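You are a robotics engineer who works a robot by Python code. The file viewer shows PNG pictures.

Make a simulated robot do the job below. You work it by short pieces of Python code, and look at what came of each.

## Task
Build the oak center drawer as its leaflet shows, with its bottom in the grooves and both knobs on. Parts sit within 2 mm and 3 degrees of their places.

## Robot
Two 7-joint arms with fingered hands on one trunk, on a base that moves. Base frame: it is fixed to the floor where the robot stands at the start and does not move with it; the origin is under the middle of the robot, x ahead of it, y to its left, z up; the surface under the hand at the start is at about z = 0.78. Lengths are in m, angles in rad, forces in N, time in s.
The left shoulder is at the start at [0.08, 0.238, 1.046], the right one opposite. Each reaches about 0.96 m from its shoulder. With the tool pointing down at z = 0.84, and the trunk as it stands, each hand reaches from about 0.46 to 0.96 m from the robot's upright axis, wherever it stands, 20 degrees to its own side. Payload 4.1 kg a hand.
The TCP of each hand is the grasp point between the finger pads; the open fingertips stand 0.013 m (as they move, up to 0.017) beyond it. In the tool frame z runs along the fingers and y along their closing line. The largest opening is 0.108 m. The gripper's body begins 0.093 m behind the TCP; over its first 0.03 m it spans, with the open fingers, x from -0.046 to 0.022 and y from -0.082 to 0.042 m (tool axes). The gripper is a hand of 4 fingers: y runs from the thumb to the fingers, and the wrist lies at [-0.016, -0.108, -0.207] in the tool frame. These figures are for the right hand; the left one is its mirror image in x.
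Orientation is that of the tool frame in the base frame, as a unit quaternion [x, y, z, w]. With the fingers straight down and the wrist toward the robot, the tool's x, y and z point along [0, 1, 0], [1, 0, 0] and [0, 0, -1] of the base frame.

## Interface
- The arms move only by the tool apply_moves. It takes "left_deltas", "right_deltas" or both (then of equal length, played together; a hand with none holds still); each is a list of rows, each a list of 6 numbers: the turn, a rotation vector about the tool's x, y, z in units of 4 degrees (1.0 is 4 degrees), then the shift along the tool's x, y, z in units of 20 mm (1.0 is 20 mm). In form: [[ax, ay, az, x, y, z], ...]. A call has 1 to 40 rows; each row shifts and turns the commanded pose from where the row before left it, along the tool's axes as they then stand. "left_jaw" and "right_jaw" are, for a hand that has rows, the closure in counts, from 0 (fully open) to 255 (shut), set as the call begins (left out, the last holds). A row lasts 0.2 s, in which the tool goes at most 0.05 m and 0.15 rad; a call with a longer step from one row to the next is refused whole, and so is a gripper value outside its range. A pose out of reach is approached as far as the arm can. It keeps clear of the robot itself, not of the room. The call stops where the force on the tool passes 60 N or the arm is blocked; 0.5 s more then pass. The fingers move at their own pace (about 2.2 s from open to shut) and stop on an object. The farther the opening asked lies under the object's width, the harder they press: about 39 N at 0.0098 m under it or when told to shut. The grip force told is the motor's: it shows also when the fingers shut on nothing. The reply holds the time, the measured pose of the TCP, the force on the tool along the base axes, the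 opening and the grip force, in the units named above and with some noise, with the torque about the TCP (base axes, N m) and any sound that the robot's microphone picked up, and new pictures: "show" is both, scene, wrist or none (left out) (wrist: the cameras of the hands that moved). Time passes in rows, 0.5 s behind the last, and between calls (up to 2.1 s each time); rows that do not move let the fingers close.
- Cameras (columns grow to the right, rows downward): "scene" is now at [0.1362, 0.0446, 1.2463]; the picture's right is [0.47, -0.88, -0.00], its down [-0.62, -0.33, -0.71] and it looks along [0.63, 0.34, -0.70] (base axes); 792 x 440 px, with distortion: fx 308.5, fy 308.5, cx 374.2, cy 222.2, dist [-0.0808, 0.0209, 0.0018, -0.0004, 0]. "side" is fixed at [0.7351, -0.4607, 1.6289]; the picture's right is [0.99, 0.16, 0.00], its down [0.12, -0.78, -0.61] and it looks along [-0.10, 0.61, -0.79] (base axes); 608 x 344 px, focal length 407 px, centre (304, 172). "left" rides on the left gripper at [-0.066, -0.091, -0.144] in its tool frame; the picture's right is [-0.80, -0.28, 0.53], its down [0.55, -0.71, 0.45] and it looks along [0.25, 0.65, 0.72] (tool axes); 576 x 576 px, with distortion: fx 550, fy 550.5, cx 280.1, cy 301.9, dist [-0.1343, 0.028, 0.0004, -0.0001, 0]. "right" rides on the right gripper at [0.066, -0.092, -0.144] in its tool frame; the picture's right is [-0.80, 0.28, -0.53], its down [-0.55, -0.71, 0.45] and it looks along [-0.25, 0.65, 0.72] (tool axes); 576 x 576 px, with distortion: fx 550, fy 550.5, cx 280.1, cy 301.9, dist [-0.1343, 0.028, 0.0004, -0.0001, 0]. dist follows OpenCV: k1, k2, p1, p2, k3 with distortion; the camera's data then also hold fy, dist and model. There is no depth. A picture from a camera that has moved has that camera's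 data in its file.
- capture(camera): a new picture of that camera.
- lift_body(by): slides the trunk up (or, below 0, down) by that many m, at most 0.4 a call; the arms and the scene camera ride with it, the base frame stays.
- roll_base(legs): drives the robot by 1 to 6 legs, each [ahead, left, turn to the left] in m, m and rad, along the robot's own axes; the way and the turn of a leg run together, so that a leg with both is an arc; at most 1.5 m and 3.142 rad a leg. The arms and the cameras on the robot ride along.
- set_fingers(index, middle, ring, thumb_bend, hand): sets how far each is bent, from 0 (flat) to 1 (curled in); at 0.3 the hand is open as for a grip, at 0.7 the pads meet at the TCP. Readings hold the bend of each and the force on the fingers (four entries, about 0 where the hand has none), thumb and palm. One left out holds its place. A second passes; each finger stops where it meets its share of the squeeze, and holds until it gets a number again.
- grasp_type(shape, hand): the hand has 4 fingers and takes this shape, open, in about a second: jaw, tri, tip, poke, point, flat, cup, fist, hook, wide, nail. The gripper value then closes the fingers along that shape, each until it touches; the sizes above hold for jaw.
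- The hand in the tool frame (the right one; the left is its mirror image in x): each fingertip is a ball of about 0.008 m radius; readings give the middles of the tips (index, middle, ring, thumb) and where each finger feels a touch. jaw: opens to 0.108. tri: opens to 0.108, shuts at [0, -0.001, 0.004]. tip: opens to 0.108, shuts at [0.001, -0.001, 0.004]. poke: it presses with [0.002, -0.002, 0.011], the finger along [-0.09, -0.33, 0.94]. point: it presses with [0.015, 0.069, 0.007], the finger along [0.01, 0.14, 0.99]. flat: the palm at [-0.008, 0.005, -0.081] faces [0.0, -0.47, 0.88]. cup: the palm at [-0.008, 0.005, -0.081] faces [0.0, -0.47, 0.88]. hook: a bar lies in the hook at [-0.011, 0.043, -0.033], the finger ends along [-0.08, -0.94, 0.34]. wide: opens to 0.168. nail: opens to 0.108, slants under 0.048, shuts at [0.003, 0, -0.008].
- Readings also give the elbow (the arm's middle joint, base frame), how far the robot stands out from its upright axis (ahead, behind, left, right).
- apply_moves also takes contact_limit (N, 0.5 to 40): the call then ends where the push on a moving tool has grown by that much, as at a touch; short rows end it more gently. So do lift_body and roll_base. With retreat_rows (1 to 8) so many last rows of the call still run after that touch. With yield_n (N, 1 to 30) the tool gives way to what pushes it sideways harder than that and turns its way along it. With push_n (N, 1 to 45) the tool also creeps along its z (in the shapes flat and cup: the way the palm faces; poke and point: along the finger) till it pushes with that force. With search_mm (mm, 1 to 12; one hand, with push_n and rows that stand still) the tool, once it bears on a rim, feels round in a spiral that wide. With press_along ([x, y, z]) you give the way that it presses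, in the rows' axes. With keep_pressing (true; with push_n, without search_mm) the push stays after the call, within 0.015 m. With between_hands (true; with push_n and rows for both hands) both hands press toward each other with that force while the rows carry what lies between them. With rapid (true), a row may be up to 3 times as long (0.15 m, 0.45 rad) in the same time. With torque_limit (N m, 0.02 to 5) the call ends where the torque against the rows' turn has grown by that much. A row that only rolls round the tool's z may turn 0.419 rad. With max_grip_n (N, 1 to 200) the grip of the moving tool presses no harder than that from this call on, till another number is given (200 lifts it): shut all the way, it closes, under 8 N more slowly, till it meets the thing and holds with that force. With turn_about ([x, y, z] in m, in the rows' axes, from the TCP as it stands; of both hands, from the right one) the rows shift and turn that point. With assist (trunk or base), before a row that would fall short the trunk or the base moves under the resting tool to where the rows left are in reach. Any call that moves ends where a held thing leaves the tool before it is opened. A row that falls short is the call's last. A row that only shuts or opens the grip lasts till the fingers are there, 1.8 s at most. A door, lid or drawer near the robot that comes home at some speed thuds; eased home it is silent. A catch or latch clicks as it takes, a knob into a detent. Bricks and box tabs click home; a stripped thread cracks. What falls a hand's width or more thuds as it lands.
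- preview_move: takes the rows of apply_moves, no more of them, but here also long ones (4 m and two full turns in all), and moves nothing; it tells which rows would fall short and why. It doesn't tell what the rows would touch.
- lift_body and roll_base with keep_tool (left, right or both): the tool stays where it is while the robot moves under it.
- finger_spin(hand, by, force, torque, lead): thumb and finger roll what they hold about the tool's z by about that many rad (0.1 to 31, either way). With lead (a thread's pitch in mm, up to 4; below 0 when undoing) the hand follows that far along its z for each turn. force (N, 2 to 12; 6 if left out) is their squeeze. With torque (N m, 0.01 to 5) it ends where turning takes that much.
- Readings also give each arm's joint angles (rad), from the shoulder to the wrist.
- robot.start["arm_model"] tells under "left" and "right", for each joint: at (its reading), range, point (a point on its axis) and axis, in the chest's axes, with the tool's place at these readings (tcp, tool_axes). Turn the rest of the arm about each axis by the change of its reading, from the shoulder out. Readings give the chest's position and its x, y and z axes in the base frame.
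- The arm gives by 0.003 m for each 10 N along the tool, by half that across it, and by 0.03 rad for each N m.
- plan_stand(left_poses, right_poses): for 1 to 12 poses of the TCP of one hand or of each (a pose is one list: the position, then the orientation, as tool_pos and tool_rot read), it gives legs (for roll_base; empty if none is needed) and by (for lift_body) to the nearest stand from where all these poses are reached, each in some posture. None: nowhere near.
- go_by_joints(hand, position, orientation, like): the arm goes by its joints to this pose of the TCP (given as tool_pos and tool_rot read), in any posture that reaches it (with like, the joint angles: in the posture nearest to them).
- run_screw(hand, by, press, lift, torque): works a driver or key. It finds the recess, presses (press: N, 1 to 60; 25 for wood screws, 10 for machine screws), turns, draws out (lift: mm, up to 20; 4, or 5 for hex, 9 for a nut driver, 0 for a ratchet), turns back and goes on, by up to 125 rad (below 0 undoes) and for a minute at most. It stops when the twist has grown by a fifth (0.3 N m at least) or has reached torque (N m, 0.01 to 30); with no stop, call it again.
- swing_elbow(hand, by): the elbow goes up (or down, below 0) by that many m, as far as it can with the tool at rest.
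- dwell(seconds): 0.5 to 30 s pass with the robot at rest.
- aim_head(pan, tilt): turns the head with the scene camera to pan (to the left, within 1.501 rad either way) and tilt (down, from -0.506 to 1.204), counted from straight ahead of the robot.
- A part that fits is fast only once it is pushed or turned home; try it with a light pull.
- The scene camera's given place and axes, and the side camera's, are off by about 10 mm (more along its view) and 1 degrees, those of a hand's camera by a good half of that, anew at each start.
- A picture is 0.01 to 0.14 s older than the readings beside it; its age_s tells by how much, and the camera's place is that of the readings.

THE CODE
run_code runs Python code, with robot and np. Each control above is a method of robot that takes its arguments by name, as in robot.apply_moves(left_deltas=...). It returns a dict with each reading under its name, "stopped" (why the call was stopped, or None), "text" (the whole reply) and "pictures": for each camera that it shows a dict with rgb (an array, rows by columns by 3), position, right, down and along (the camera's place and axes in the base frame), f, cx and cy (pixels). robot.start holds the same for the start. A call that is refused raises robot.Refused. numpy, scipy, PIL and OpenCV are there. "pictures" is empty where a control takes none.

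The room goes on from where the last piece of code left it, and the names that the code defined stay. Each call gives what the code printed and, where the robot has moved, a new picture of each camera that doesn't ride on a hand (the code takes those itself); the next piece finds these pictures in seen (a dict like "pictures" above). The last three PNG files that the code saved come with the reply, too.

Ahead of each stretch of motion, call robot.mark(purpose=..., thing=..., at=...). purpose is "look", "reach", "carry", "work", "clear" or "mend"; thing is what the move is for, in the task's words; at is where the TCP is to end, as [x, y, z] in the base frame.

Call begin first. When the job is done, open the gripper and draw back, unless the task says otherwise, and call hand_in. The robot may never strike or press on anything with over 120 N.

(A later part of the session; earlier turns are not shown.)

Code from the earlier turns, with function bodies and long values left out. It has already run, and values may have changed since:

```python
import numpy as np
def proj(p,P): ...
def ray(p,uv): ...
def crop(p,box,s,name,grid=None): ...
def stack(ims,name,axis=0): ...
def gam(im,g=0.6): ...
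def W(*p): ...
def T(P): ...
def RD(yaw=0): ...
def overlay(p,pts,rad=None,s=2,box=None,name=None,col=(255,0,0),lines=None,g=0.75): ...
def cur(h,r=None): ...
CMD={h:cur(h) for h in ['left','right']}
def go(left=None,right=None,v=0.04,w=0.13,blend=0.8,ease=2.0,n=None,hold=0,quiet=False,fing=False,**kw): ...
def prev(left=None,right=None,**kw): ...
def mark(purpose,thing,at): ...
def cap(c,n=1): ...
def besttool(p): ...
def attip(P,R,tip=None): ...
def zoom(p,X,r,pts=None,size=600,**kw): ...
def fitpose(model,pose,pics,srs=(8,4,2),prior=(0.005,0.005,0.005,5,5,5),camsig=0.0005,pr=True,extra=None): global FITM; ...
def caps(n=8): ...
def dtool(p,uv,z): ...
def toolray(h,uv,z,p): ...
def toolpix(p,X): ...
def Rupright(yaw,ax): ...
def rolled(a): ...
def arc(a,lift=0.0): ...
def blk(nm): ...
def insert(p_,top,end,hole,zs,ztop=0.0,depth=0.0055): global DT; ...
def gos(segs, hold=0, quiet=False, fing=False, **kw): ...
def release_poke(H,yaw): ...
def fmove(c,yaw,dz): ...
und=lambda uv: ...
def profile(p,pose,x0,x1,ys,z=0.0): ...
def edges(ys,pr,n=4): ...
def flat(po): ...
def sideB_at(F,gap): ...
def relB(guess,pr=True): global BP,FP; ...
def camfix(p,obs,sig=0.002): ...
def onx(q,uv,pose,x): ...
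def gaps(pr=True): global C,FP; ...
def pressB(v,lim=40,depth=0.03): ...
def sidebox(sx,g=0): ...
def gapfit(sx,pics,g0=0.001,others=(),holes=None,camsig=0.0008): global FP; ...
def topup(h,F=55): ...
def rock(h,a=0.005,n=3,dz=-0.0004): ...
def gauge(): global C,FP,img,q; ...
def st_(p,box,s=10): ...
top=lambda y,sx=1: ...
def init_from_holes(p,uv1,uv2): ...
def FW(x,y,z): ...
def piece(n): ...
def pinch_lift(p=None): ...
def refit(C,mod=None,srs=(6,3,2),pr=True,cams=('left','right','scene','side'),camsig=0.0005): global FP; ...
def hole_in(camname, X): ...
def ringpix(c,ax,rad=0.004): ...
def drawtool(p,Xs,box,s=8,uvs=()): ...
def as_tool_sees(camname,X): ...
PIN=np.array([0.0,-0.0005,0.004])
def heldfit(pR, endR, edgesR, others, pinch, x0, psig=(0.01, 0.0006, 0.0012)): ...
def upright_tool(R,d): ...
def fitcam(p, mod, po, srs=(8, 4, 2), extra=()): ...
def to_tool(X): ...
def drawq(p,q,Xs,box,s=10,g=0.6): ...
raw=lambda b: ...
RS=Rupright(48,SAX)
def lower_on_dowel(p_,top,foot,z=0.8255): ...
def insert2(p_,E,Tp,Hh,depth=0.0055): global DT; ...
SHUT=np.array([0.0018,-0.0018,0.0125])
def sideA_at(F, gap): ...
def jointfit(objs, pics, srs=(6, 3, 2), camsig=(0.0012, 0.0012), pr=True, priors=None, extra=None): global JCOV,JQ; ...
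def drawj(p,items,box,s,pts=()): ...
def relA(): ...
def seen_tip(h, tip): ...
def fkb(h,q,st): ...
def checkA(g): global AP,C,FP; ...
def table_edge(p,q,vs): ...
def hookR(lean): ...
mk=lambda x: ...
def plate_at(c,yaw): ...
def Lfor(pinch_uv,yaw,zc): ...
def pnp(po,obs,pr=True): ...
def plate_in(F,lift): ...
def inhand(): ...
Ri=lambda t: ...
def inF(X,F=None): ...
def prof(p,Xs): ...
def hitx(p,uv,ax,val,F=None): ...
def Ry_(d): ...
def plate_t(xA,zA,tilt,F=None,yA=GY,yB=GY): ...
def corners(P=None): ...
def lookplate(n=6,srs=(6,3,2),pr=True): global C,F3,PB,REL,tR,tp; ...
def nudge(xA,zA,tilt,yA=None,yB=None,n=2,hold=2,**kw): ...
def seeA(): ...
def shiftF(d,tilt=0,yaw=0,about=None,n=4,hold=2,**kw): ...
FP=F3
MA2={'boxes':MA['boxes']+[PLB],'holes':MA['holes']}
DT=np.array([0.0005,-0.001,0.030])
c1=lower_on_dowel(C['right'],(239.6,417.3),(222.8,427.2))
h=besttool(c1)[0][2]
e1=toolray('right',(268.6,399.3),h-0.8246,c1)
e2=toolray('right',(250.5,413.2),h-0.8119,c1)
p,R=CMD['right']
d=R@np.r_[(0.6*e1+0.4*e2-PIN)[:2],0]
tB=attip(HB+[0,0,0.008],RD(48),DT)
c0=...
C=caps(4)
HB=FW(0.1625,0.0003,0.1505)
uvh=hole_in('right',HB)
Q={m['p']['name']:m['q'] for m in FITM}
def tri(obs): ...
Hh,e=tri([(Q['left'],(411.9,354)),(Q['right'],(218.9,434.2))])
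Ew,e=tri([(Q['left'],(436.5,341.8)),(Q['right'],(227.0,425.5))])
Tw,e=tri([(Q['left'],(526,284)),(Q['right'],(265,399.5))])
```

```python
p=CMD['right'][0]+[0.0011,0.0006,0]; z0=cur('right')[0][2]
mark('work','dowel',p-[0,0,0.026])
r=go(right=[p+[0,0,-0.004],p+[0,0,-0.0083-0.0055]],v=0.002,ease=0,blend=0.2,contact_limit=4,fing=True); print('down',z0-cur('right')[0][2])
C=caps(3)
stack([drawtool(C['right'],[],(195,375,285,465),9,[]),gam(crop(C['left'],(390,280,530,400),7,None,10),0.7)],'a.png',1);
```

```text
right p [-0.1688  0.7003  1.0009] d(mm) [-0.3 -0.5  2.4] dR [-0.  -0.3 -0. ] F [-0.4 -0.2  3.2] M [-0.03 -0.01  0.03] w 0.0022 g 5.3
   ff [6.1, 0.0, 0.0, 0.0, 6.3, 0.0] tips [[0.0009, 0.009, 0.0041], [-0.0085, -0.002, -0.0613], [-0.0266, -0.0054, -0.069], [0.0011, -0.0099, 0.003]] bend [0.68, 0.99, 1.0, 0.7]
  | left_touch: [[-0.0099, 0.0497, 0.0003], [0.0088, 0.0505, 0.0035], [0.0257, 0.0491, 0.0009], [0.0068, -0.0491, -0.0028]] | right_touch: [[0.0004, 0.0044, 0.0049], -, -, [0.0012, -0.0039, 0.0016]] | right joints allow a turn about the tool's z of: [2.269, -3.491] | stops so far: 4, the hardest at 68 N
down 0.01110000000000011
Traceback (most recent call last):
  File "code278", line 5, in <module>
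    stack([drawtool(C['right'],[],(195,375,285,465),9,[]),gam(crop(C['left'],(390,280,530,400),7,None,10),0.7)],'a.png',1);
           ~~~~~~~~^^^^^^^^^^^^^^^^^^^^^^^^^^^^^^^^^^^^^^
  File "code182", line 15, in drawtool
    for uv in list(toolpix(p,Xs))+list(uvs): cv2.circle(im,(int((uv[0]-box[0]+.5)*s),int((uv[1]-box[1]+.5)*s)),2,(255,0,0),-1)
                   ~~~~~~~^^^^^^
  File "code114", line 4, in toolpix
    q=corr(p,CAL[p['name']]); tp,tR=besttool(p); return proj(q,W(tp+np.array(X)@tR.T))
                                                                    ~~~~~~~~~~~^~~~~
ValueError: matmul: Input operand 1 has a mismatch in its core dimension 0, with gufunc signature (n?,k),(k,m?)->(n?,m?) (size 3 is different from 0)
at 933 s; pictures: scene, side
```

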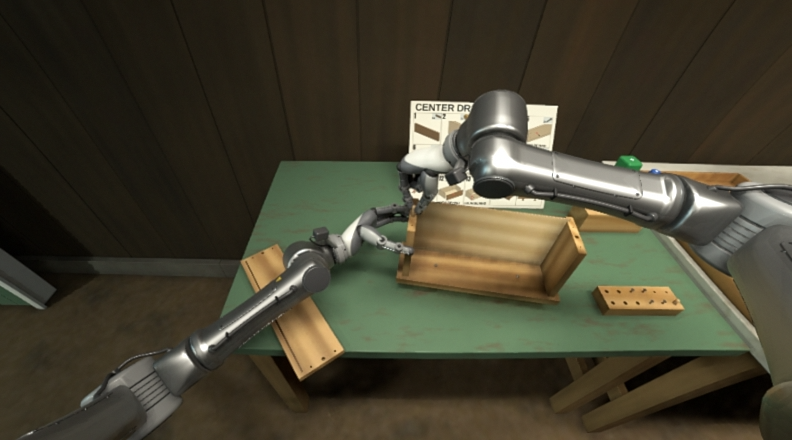

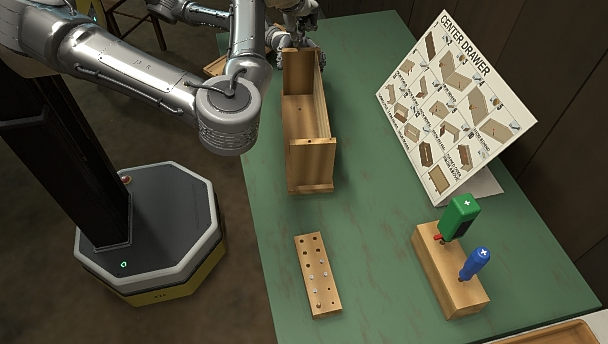

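```python
stack([gam(crop(C['right'],(195,375,285,465),9,None,10),0.6),gam(crop(C['left'],(390,280,530,400),7,None,10),0.7)],'a.png',1);
```

```text
at 933 s; pictures: a.png
```

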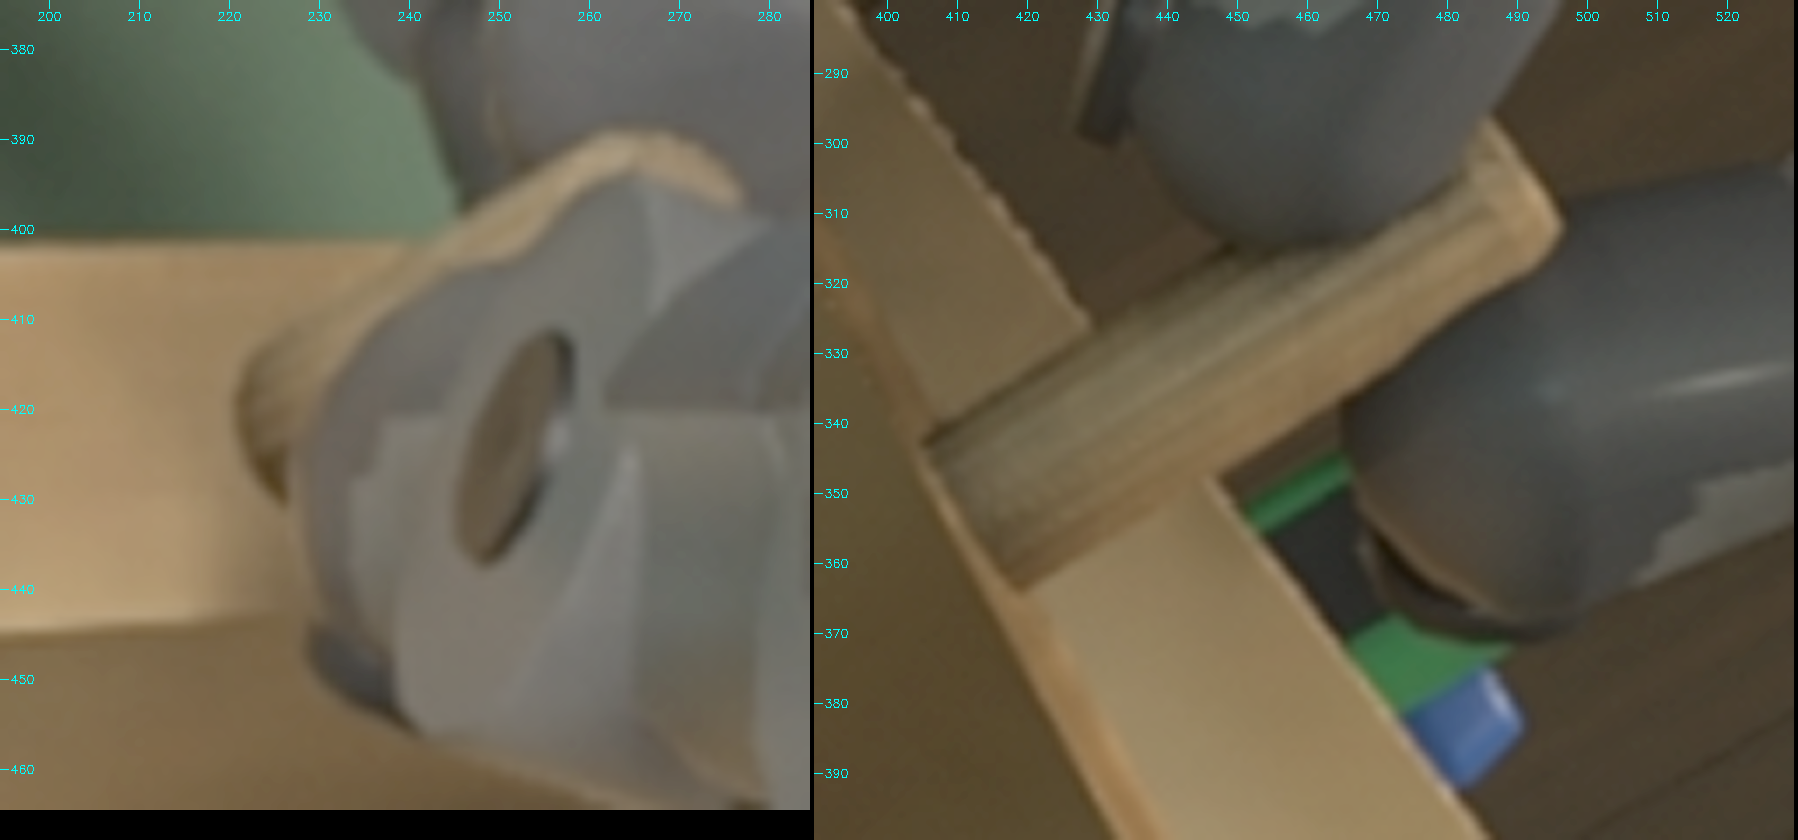

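```python
p,R=CMD['right']; p=p+[0,0,0.0022]
off=CMD['right'][0]-besttool(C['right'])[0]; print(off)
tg=attip(Hh+[0,0,0.027+0.005],RS,SHUT)
gos([dict(right=[p],n=2,ease=0),dict(right=[p+[0,0,0.014],(tg[0]+[0,0,0.007],RS)],n=5,ease=1)],right_jaw=205,quiet=True)
r=gos([dict(right=[CMD['right'][0]],n=3,ease=0),dict(right=[tg],n=4,ease=1)],hold=3,right_jaw=255,max_grip_n=25,fing=True)
C=caps(4); refit(C,MA2); Q={m['p']['name']:m['q'] for m in FITM}; HB=FW(0.1625,0.0005,0.1505)
Ht=as_tool_sees('right',HB); tp,tR=besttool(C['right']); print(Ht,'dowel axis at tip height, in tool',tR.T@(Ht+[0,0,0.031]-tp),SHUT)
stack([drawq(C['right'],Q['right'],ringpix(HB,[0,0,1])+ringpix(HB+[0,0,0.026],[0,0,1]),(180,390,270,470),9),drawq(C['left'],Q['left'],[HB+[0,0,z] for z in np.arange(0,0.036,0.003)],(400,230,576,400),5)],'a.png',1);
```

```text
[ 0.0003  0.0003 -0.0018]
right p [-0.1677  0.6991  1.0181] d(mm) [ 0.1 -0.8 -0.9] dR [ 0.2 -0.1 -0.1] F [ 0.9 -0.   0.2] M [0.02 0.02 0.01] w 0.0 g 25.2
   ff [0.0, 0.1, 0.0, 0.0, 0.0, 0.0] tips [[0.0025, 0.0026, 0.0041], [-0.0088, -0.0022, -0.0627], [-0.0268, -0.0047, -0.0712], [0.0011, -0.0055, 0.0025]] bend [0.7, 1.0, 1.0, 0.7]
  | left_mean force: [0.33, -0.61, 0.59] | left_touch: [[-0.0104, 0.0498, 0.0001], [0.0084, 0.0512, 0.0044], [0.0264, 0.0495, -0.0001], [0.0064, -0.0501, -0.0036]] | right_mean force: [0.01, -0.04, 0.24] | right joints allow a turn about the tool's z of: [2.094, -3.665] | stops so far: 4, the hardest at 68 N
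FP [-0.009   0.672   0.8239] yaw 170.62 roll 0.40 pitch -0.06 [('left', 97, 0), ('right', 90, 0), ('scene', 83, 0), ('side', 39, 1)]
[-0.169   0.6986  0.9743] dowel axis at tip height, in tool [ 0.0016 -0.0016  0.013 ] [ 0.0018 -0.0018  0.0125]
at 938 s; pictures: scene, side, a.png
```

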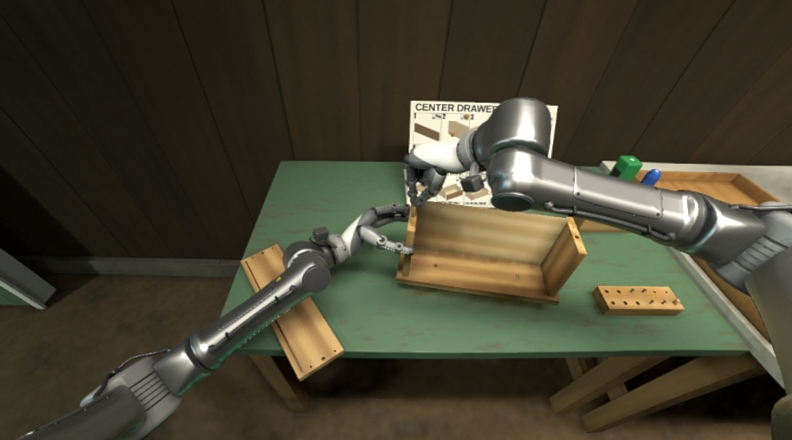

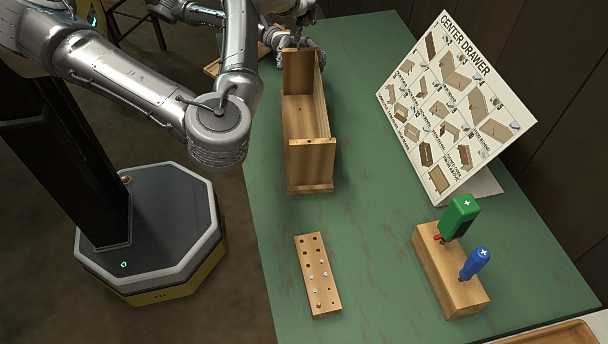

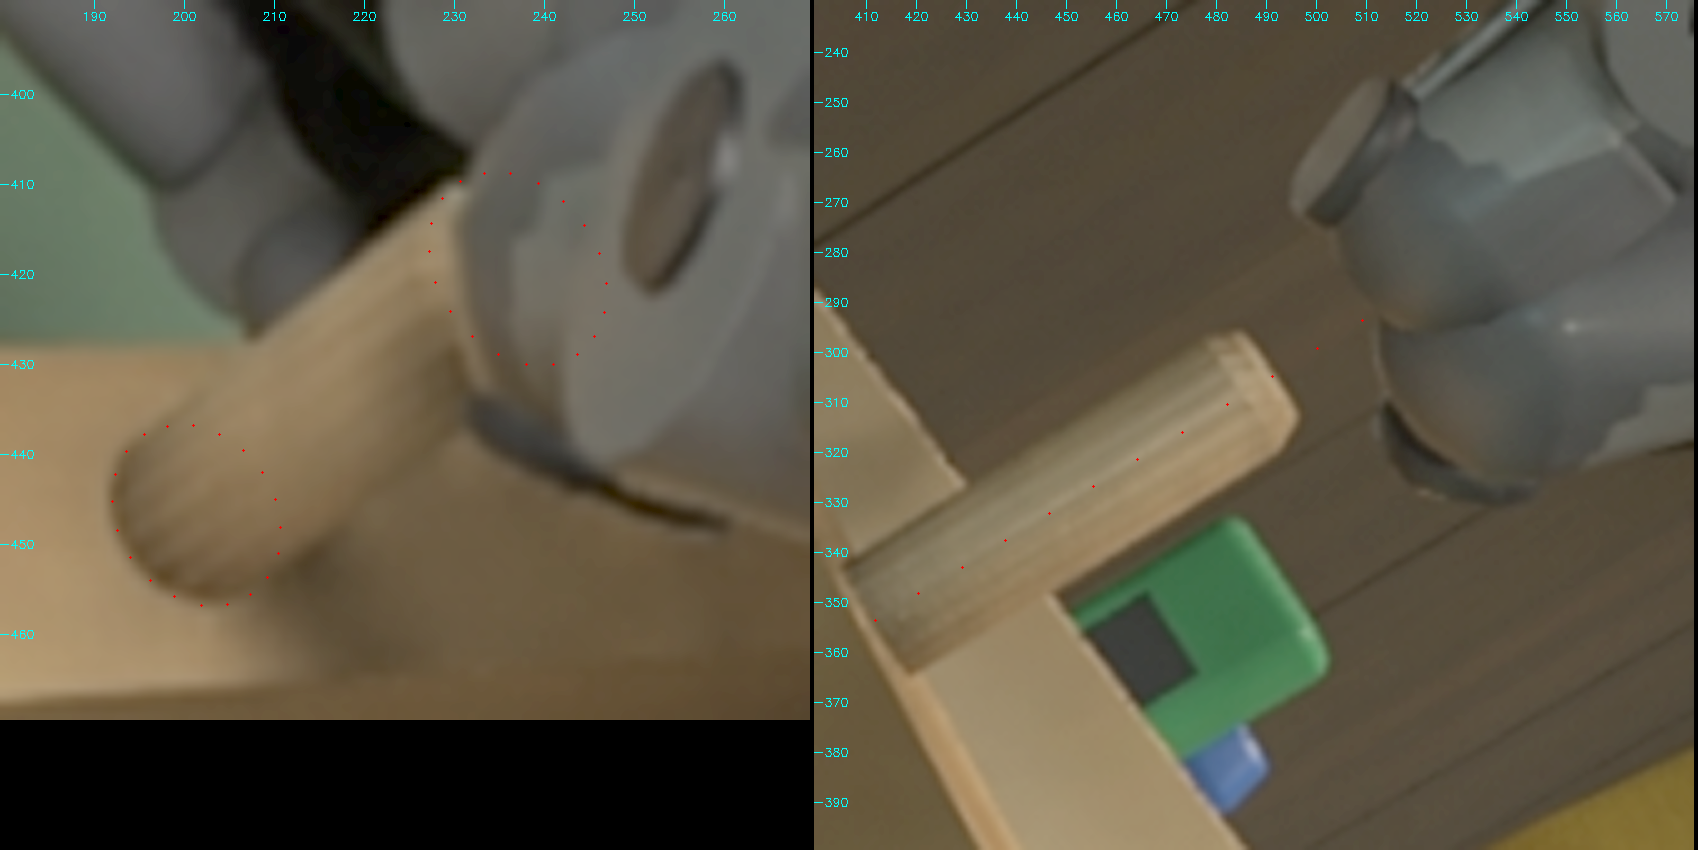

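```python
p=CMD['right'][0]; pl0=CMD['left'][0].copy()
mark('work','dowel',p-[0,0,0.02])
r=gos([dict(right=[p+[0,0,-0.004]],n=2,ease=0),dict(left=[pl0+[0.001,0,0.002]],right=[p+[0,0,-0.040]],v=0.002,ease=0)],contact_limit=38,fing=True)
C=caps(3); refit(C,MA2); Q={m['p']['name']:m['q'] for m in FITM}; HB=FW(0.1625,0.0005,0.1505)
stack([drawq(C['right'],Q['right'],ringpix(HB,[0,0,1])+ringpix(HB+[0,0,0.012],[0,0,1]),(180,370,270,450),9),drawq(C['left'],Q['left'],[HB+FP[1]@[0,0,z] for z in np.arange(0,0.019,0.003)],(380,270,520,400),6)],'a.png',1);
```

```text
left p [-0.1717  0.7057  0.9283] d(mm) [-2.3 -0.  -1.3] dR [-0.4  0.5  0.4] F [-3.4  3.7  0.2] M [0.02 0.05 0.01] w 0.0946 g 25.6
   ff [13.4, 9.3, 3.8, 0.0, 24.5, 0.0] tips [[-0.0086, 0.0552, 0.0039], [0.009, 0.0553, 0.0044], [0.0266, 0.0564, 0.0009], [0.0057, -0.0549, 0.0034]] bend [0.35, 0.35, 0.35, 0.36]
right p [-0.1701  0.7005  0.9955] d(mm) [-2.2  0.6 16.5] dR [ 0.9  0.2 -0.1] F [ 0.2 -0.5 33.1] M [-0.    0.12  0.02] w 0.0 g 4.7
   ff [36.5, 0.0, 0.0, 0.0, 0.0, 0.0] tips [[0.0021, 0.0026, 0.0035], [-0.0089, -0.0034, -0.057], [-0.0272, -0.0075, -0.0641], [0.0006, -0.009, 0.0043]] bend [0.71, 0.96, 0.97, 0.7]
  | left_touch: [[-0.0095, 0.0499, -0.0007], [0.0098, 0.0501, 0.0044], [0.0274, 0.0504, -0.0006], [0.0058, -0.0501, -0.0035]] | right_touch: [[0.0015, 0.0002, 0.0078], -, -, -] | left joints allow a turn about the tool's z of: [0.0, -3.142] | right joints allow a turn about the tool's z of: [2.094, -3.665] | stops so far: 4, the hardest at 68 N
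FP [-0.0093  0.6721  0.8246] yaw 170.81 roll 0.52 pitch -0.47 [('left', 102, 0), ('right', 93, 0), ('scene', 76, 0), ('side', 41, 1)]
at 943 s; pictures: scene, side, a.png
```

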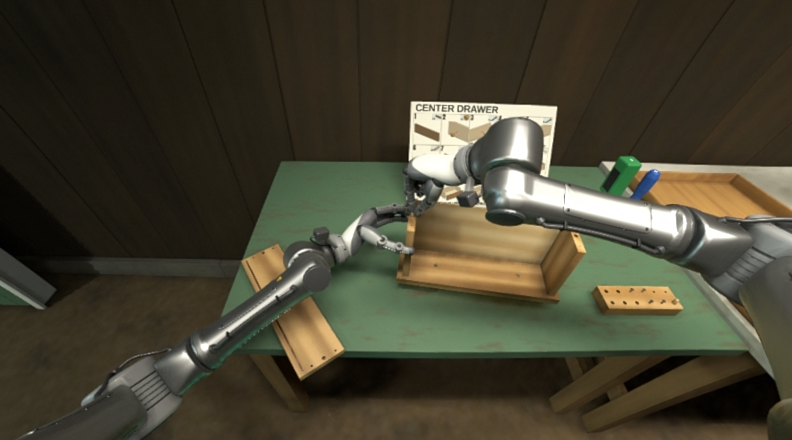

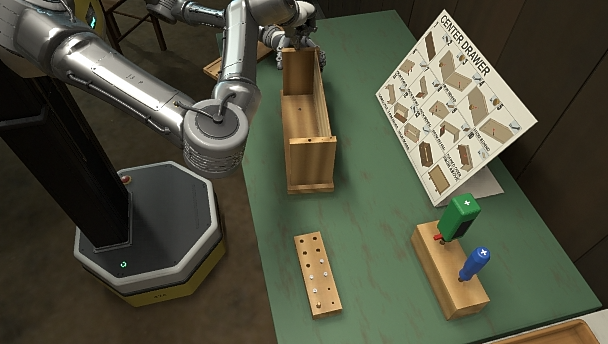

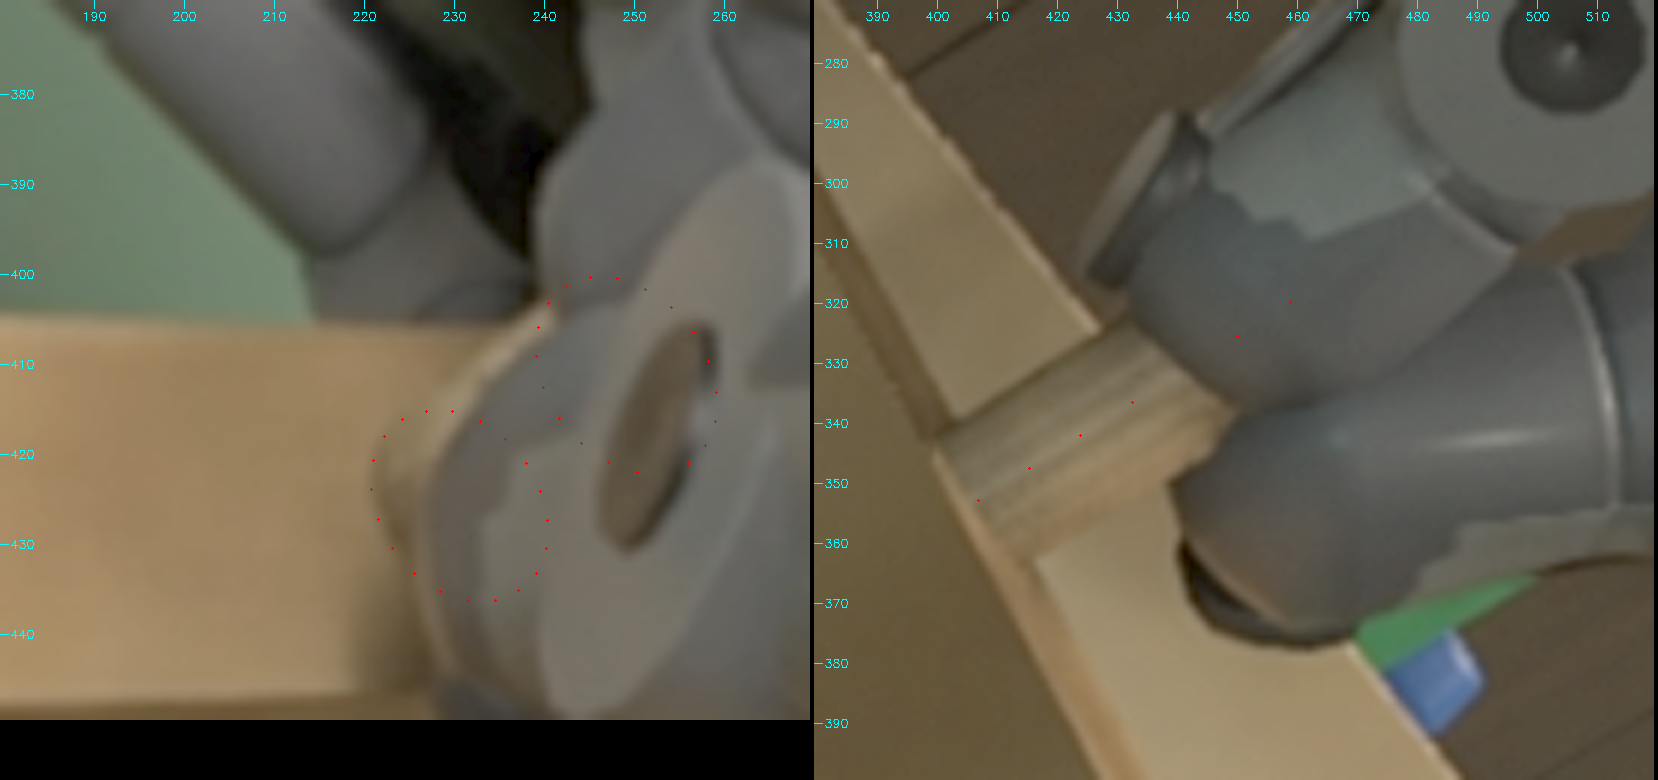

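```python
p=CMD['right'][0]
r=go(right=[p+[0,0,-0.0025]],n=2,ease=0,quiet=True); print(cur('right')[0],r['right_ft_force'])
mark('clear','dowel',p+[0,0,0.05])
r=go(left=[pl0],right=[p+[0,0,0.02],p+[0.004,0,0.052]],n=6,ease=1.5,quiet=True)
C=caps(4); refit(C,MA2); Q={m['p']['name']:m['q'] for m in FITM}; HB=FW(0.1625,0.0005,0.1505)
stack([drawq(C['right'],Q['right'],ringpix(HB,[0,0,1])+ringpix(HB+[0,0,0.012],[0,0,1],0.003),(160,410,250,490),9),drawq(C['left'],Q['left'],[HB+FP[1]@[0,0,z] for z in np.arange(0,0.019,0.003)],(390,300,470,380),10)],'a.png',1);
```

```text
[-0.1698  0.7012  0.9945] [-0.5, -0.9, 35.4]
FP [-0.0083  0.6717  0.824 ] yaw 170.65 roll 0.19 pitch 0.02 [('left', 103, 0), ('right', 105, 0), ('scene', 84, 1), ('side', 41, 1)]
at 949 s; pictures: scene, side, a.png
```

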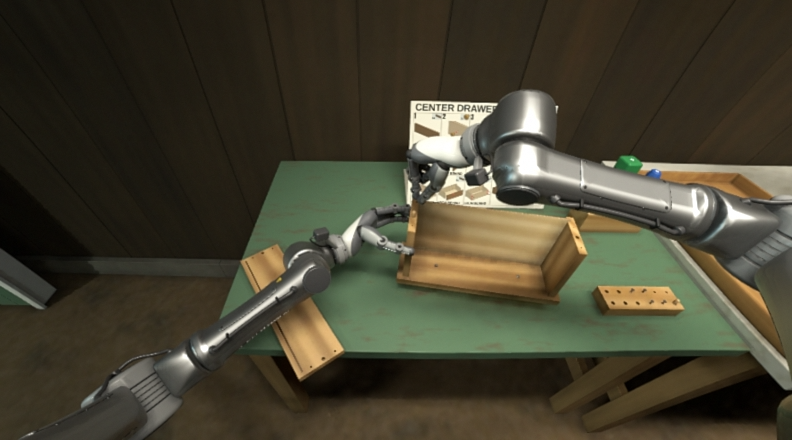

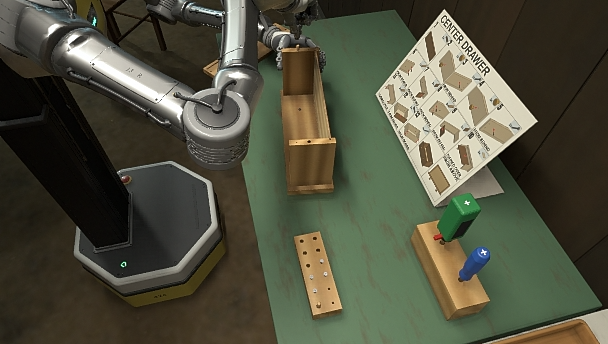

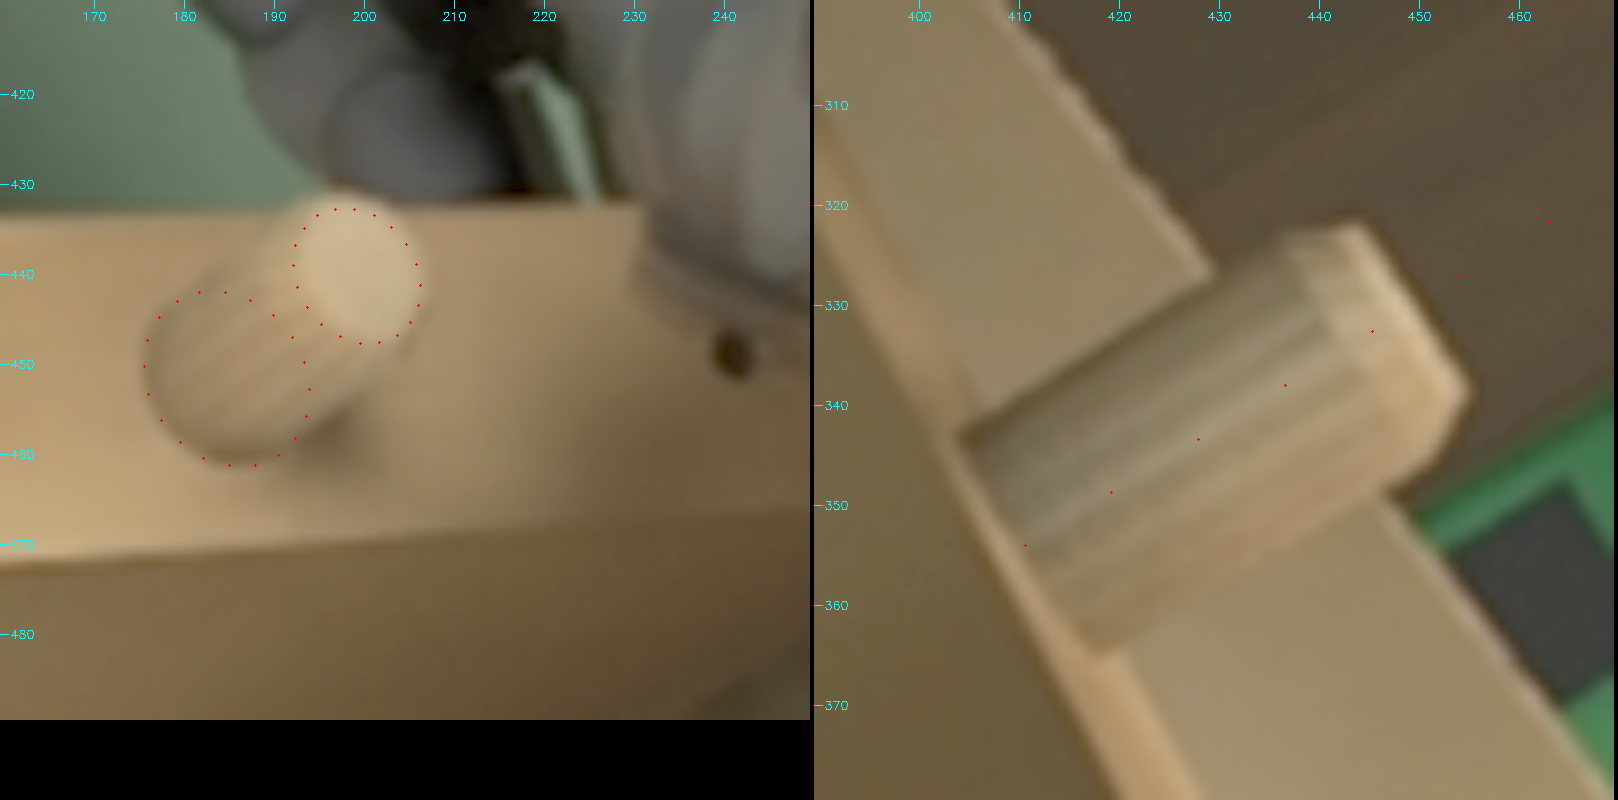

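```python
mark('work','dowel',p+[0,0,0.015])
r=gos([dict(right=[p+[0,0,0.034],p+[0,0,0.021]],n=5,ease=1),dict(left=[pl0+[0.002,0,0.0025]],right=[p+[0,0,-0.0085]],v=0.004,ease=0)],fing=True)
c=cap('left',3)
mark('clear','dowel',p+[0,0,0.05])
r=go(left=[pl0],right=[p+[0,0,0.02],p+[0.004,0,0.052]],n=6,ease=1.5,quiet=True)
C=caps(4); refit(C,MA2); Q={m['p']['name']:m['q'] for m in FITM}; HB=FW(0.1625,0.0005,0.1505)
stack([gam(crop(c,(390,300,470,380),10,None,10),0.6),drawq(C['left'],Q['left'],[HB+FP[1]@[0,0,z] for z in np.arange(0,0.019,0.003)],(390,300,470,380),10)],'a.png',1);
```

```text
left p [-0.1713  0.7059  0.9282] d(mm) [-2.8  0.1 -1.9] dR [-0.5  0.6  0.5] F [-5.5  3.4 -5. ] M [-0.03  0.03  0.07] w 0.0949 g 26.1
   ff [14.0, 9.1, 3.5, 0.0, 24.7, 0.0] tips [[-0.0084, 0.0545, 0.0041], [0.0104, 0.0548, 0.0043], [0.0259, 0.0559, 0.0014], [0.0058, -0.0547, 0.0028]] bend [0.35, 0.35, 0.35, 0.36]
right p [-0.1716  0.6994  0.9912] d(mm) [-3.7 -0.6 20.7] dR [ 1.1  0.3 -0. ] F [-0.5 -1.  41.4] M [-0.09  0.08 -0.01] w 0.0 g 4.4
   ff [45.4, 0.0, 0.0, 0.0, 0.1, 0.1] tips [[0.0031, -0.0007, 0.0029], [-0.0083, -0.0036, -0.0551], [-0.0268, -0.0071, -0.0647], [0.0007, -0.0098, 0.0057]] bend [0.71, 0.96, 0.98, 0.7]
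  | left_touch: [[-0.008, 0.05, -0.0002], [0.0093, 0.0497, 0.0043], [0.0272, 0.0496, 0.0007], [0.0053, -0.0504, -0.0037]] | right_touch: [[0.0022, -0.0024, 0.0069], -, -, -] | left joints allow a turn about the tool's z of: [0.0, -3.142] | right joints allow a turn about the tool's z of: [2.094, -3.665] | stops so far: 4, the hardest at 68 N
FP [-0.008   0.6715  0.8239] yaw 170.49 roll 0.10 pitch -0.05 [('left', 104, 0), ('right', 106, 0), ('scene', 82, 0), ('side', 40, 1)]
at 955 s; pictures: scene, side, a.png
```

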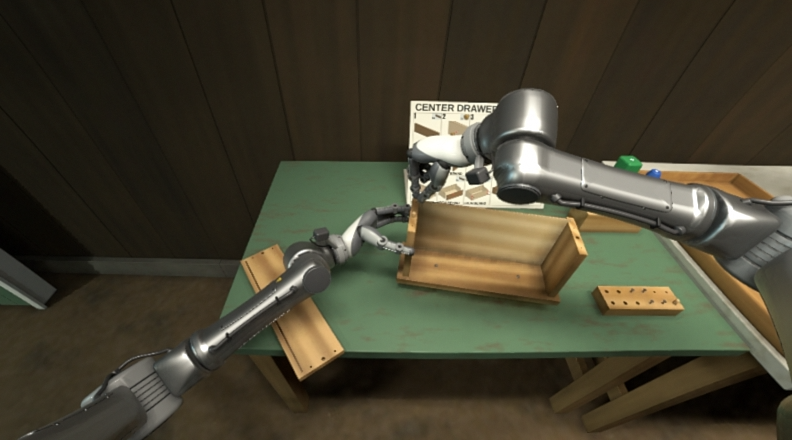

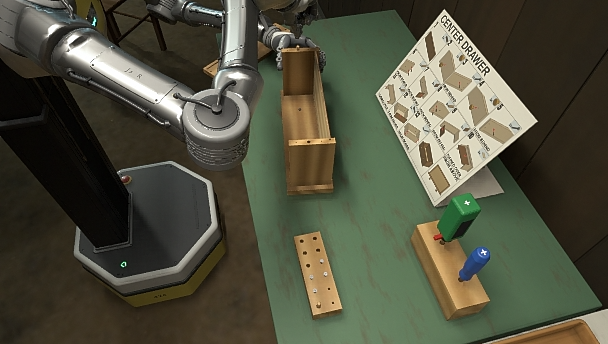

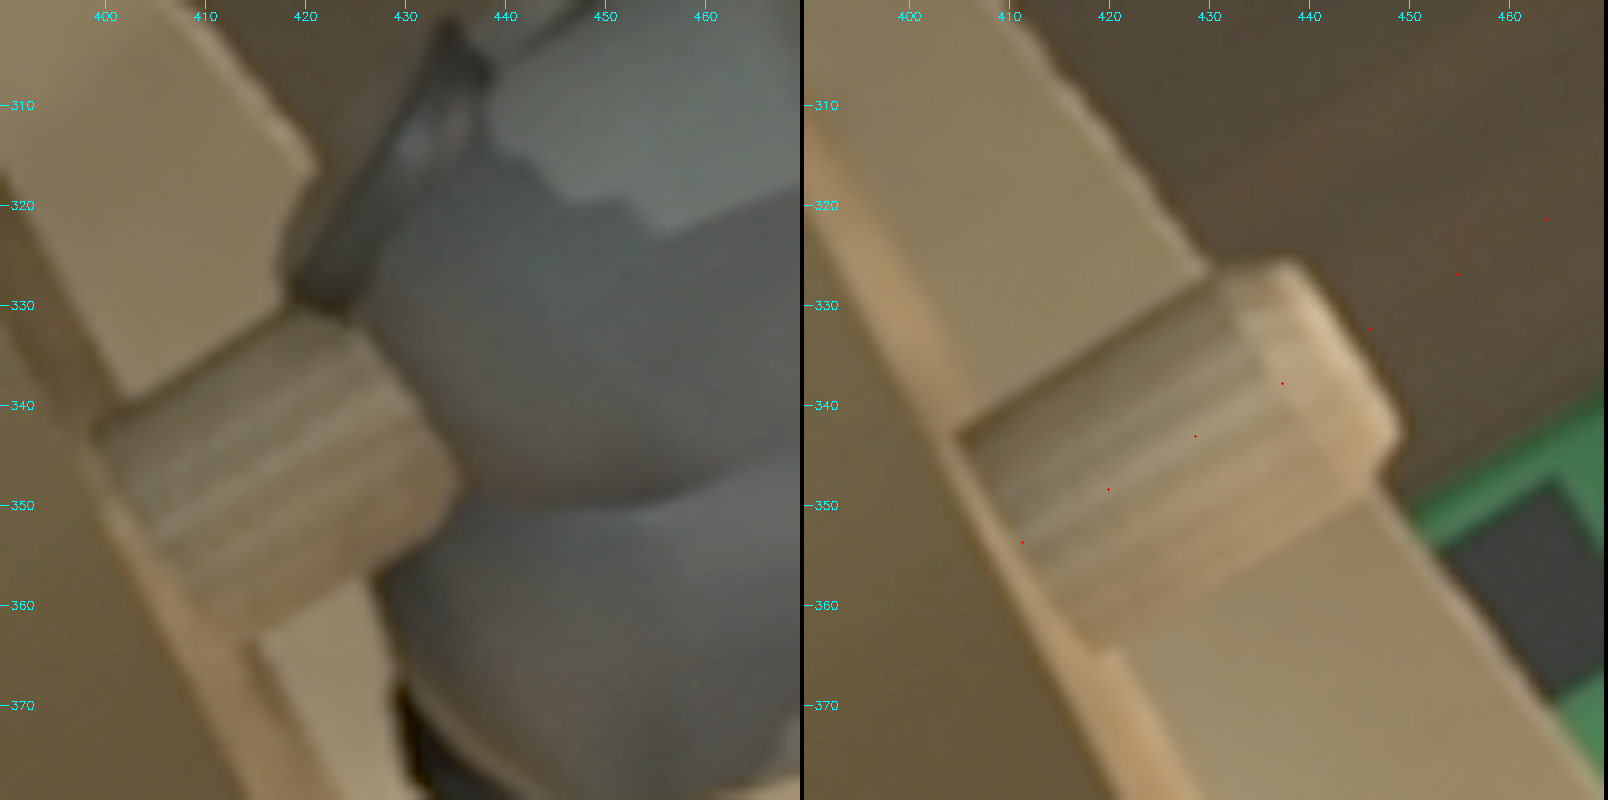

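```python
n5=blk('n5'); tg=attip(np.r_[n5[:2],0.8212],RD(48),PIN)
w1=[(np.array([0.05,0.655,1.045]),RD(48)),np.array([0.26,0.61,1.03]),np.array([0.40,0.595,0.95]),(tg[0]+[-0.008,0,0.05],tg[1]),tg[0]+[0,0,0.020]]
pv=prev(right=w1,v=0.04)
if 'every row' in pv['text']:
    mark('reach','dowel',tg[0])
    r=go(right=w1,v=0.04,hold=3,right_jaw=200,max_grip_n=5,fing=True); print(r['right_joint angles'])
C=caps(4)
stack([zoom(C['right'],W(n5),50,[W(n5),W(n5*[1,1,0]+[0,0,0.8119])],size=800)],'a.png',1);
```

```text
20 rows: every row is in reach
right fingertips at the last pose, as now bent (base frame): [[0.719, -0.17, 0.843], [0.727, -0.181, 0.9], [0.743, -0.19, 0.909], [0.716, -0.182, 0.844]]
right p [0.4471 0.5896 0.8468] d(mm) [ 2.3 -2.6  1.6] dR [ 0.  -0.2 -0. ] F [-0.3  1.2 -0.3] M [0.01 0.04 0.01] w 0.0239 g 0.1
   ff [0.1, 0.1, 0.2, 0.1, 0.0, 0.0] tips [[0.0013, 0.019, 0.0052], [-0.0089, -0.0043, -0.0507], [-0.0274, -0.0068, -0.0598], [-0.0012, -0.0203, 0.0036]] bend [0.61, 0.93, 0.95, 0.6]
  | left_mean force: [0.08, 0.86, 1.73] | left_touch: [[-0.0088, 0.0503, 0.0], [0.0086, 0.05, 0.0045], [0.0259, 0.0495, -0.0003], [0.0064, -0.0503, -0.0026]] | right_mean force: [0.05, 0.07, 0.18] | right joints allow a turn about the tool's z of: [0.698, -0.873] | stops so far: 4, the hardest at 68 N
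[0.511, 1.529, -0.892, 1.115, 2.45, -1.035, -1.477]
at 960 s; pictures: scene, side, a.png
```

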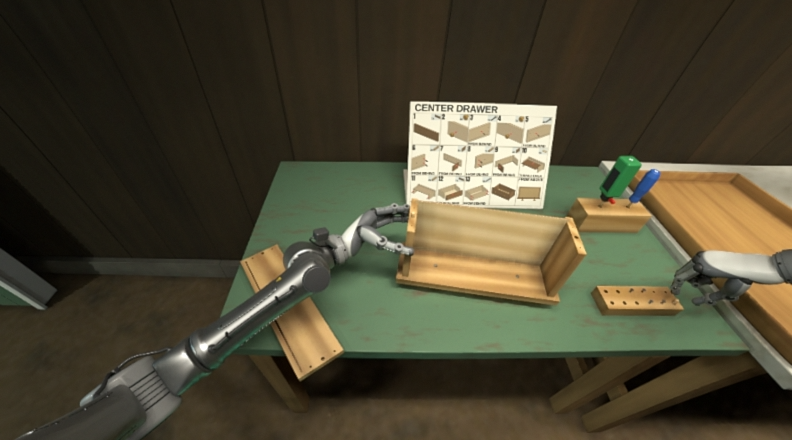

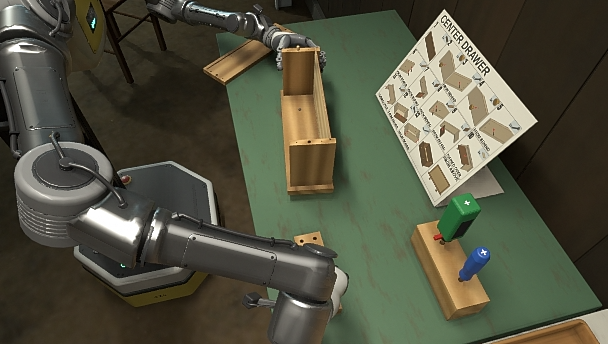

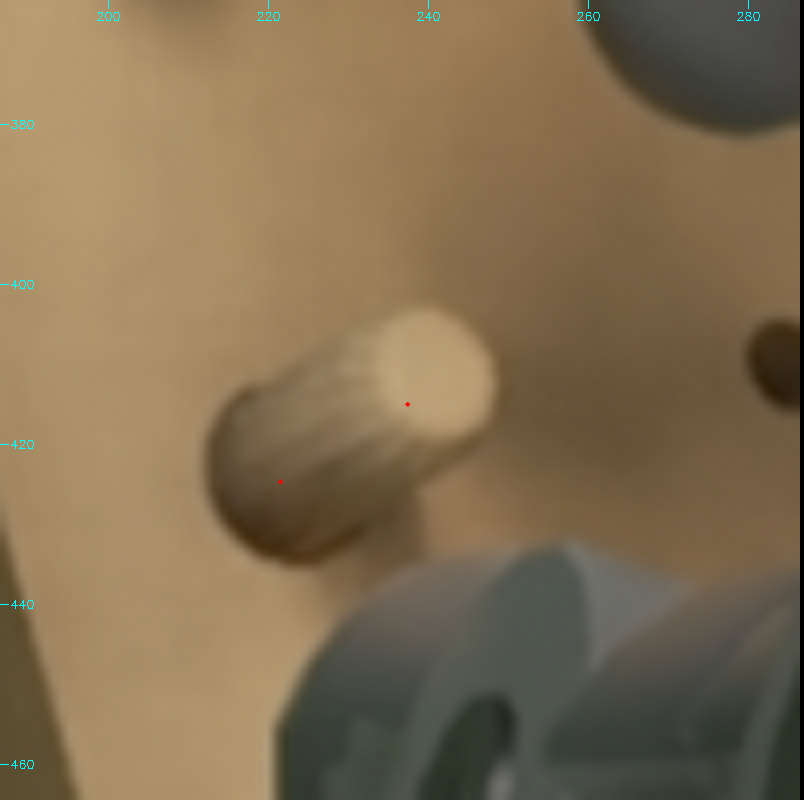

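```python
c1=lower_on_dowel(C['right'],(241.0,411.0),(223.0,423.3),z=0.8265)
```

```text
[-0.0032  0.0035 -0.0193] [-0.0025  0.0023 -0.032 ]
right p [0.4441 0.5939 0.8261] d(mm) [ 2.1 -1.2  2.3] dR [-0.1 -0.1 -0. ] F [ 1.1 -0.5 -1.1] M [-0.01 -0.02 -0.01] w 0.0239 g 0.0
  | left_mean force: [0.66, 0.58, 1.58] | left_touch: [[-0.0092, 0.0503, -0.0008], [0.0095, 0.0497, 0.0047], [0.0263, 0.0496, 0.0004], [0.0065, -0.0507, -0.0027]] | right_mean force: [-0.05, 0.32, -0.04] | right joints allow a turn about the tool's z of: [0.698, -0.698] | stops so far: 4, the hardest at 68 N
[[265.7981 403.324 ]
 [247.016  414.5606]]
at 962 s; pictures: scene, side, a.png
```

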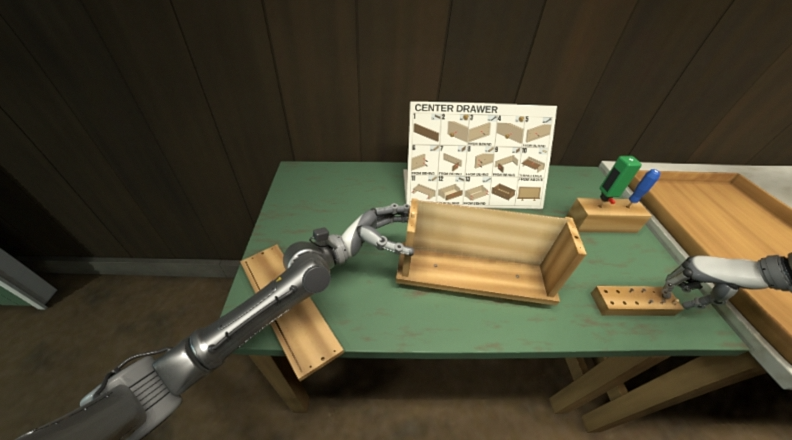

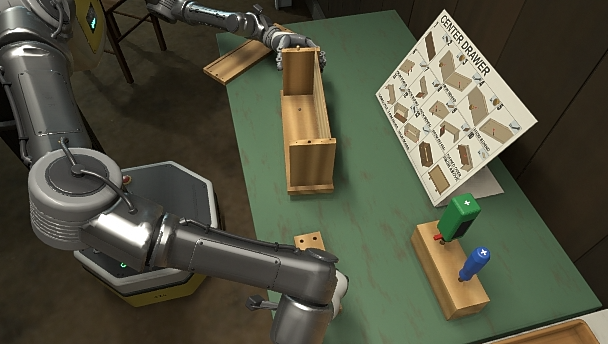

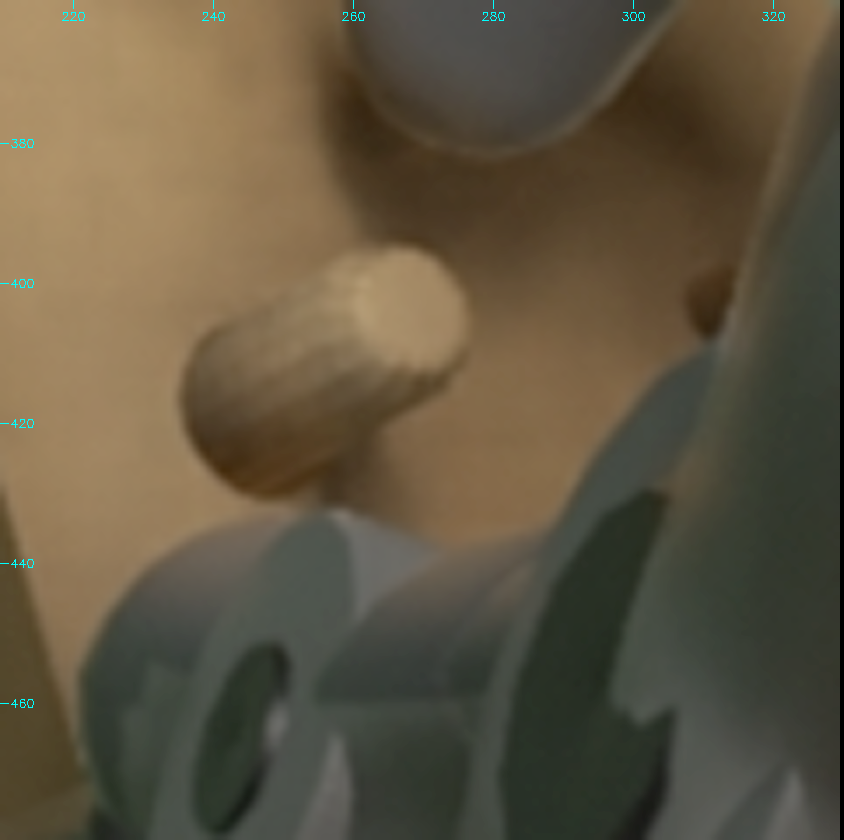

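```python
h=besttool(c1)[0][2]; e1=toolray('right',(268.4,403.3),h-0.8246,c1); e2=toolray('right',(247.0,417.5),h-0.8119,c1); print(h,e1,e2)
p,R=CMD['right']; d=R@np.r_[(0.6*e1+0.4*e2-PIN-[0.0004,0,0])[:2],0]; print(d)
HA=FW(-0.1625,0.0005,0.1505); tA=attip(HA+[0,0,0.008],RD(48),DT)
mark('carry','dowel',tA[0]-[0,0,0.012])
if pinch_lift(p+0.8*d+[0,0,-0.0008]):
    c0=cap('right',2)
    w2=[(np.array([0.41,0.60,0.94]),RD(48)),np.array([0.30,0.618,1.035]),(tA[0]+[0.02,-0.003,0.016],tA[1]),tA]
    pv=prev(right=w2,v=0.035)
    if 'every row' in pv['text']: r=go(right=w2,v=0.035,hold=3,fing=True); print(r['right_joint angles'])
C=caps(6); refit(C,MA2); HA=FW(-0.1625,0.0005,0.1505); uvh=hole_in('right',HA); print(uvh); Q={m['p']['name']:m['q'] for m in FITM}
print(proj(Q['left'],W(HA)),proj(Q['side'],W(HA)),proj(Q['scene'],W(HA)))
stack([drawtool(C['right'],[DT],(195,375,285,465),8,[uvh]),drawq(C['left'],Q['left'],[HA+[0,0,z] for z in np.arange(0,0.04,0.004)],(536,480,576,560),9),drawq(C['side'],Q['side'],[HA+[0,0,z] for z in np.arange(0,0.04,0.008)],(293,116,325,152),20)],'a.png',1);
```

```text
0.8266917708015203 [-0.0009  0.      0.0021] [-0.0004 -0.0015  0.0148]
[0.0008 0.0007 0.    ]
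[4.5, 0.1, 0.0, 0.1, 4.5, 0.0] [[0.0011, 0.0032, 0.0051], None, None, [-0.0001, -0.0049, 0.0027]]
[4.6, 0.0, 0.0, 0.1, 4.6, 0.0] [[0.0012, 0.0027, 0.0047], None, None, [0.0002, -0.0045, 0.0036]] [[0.0014, 0.0076, 0.0055], [-0.0097, -0.0029, -0.061], [-0.0262, -0.005, -0.0683], [0.0, -0.012, 0.003]]
14 rows: every row is in reach
right fingertips at the last pose, as now bent (base frame): [[0.654, 0.124, 1.008], [0.66, 0.111, 1.075], [0.676, 0.103, 1.083], [0.649, 0.105, 1.011]]
right p [0.1534 0.6439 1.0137] d(mm) [ 1.7 -1.6  1.2] dR [-0.1 -0.1 -0. ] F [ 0.7 -0.2  0.2] M [ 0.01 -0.05  0.02] w 0.0031 g 5.4
   ff [4.4, 0.1, 0.1, 0.0, 4.4, 0.1] tips [[0.0014, 0.0076, 0.0055], [-0.0097, -0.0029, -0.061], [-0.0262, -0.005, -0.0683], [0.0, -0.012, 0.003]] bend [0.68, 0.99, 1.0, 0.68]
  | left_mean force: [0.1, -0.22, 1.25] | left_touch: [[-0.0107, 0.0493, 0.0003], [0.0088, 0.0497, 0.0038], [0.0258, 0.0496, -0.0002], [0.0056, -0.0501, -0.0031]] | right_mean force: [-0.07, 0.17, -0.15] | right_touch: [[0.0009, 0.002, 0.005], -, -, [-0.0002, -0.0055, 0.0033]] | right joints allow a turn about the tool's z of: [2.618, -3.142] | stops so far: 4, the hardest at 68 N
[0.812, 1.702, -0.887, 2.115, 1.834, -0.756, -0.272]
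FP [-0.008   0.6716  0.8238] yaw 170.62 roll 0.40 pitch -0.02 [('left', 113, 0), ('right', 175, 1), ('scene', 87, 1), ('side', 40, 1)]
[219.8602 430.4314]
[[564.6353 527.9388]] [[308.7205 141.509 ]] [[576.2544 236.5898]]
at 969 s; pictures: scene, side, a.png
```

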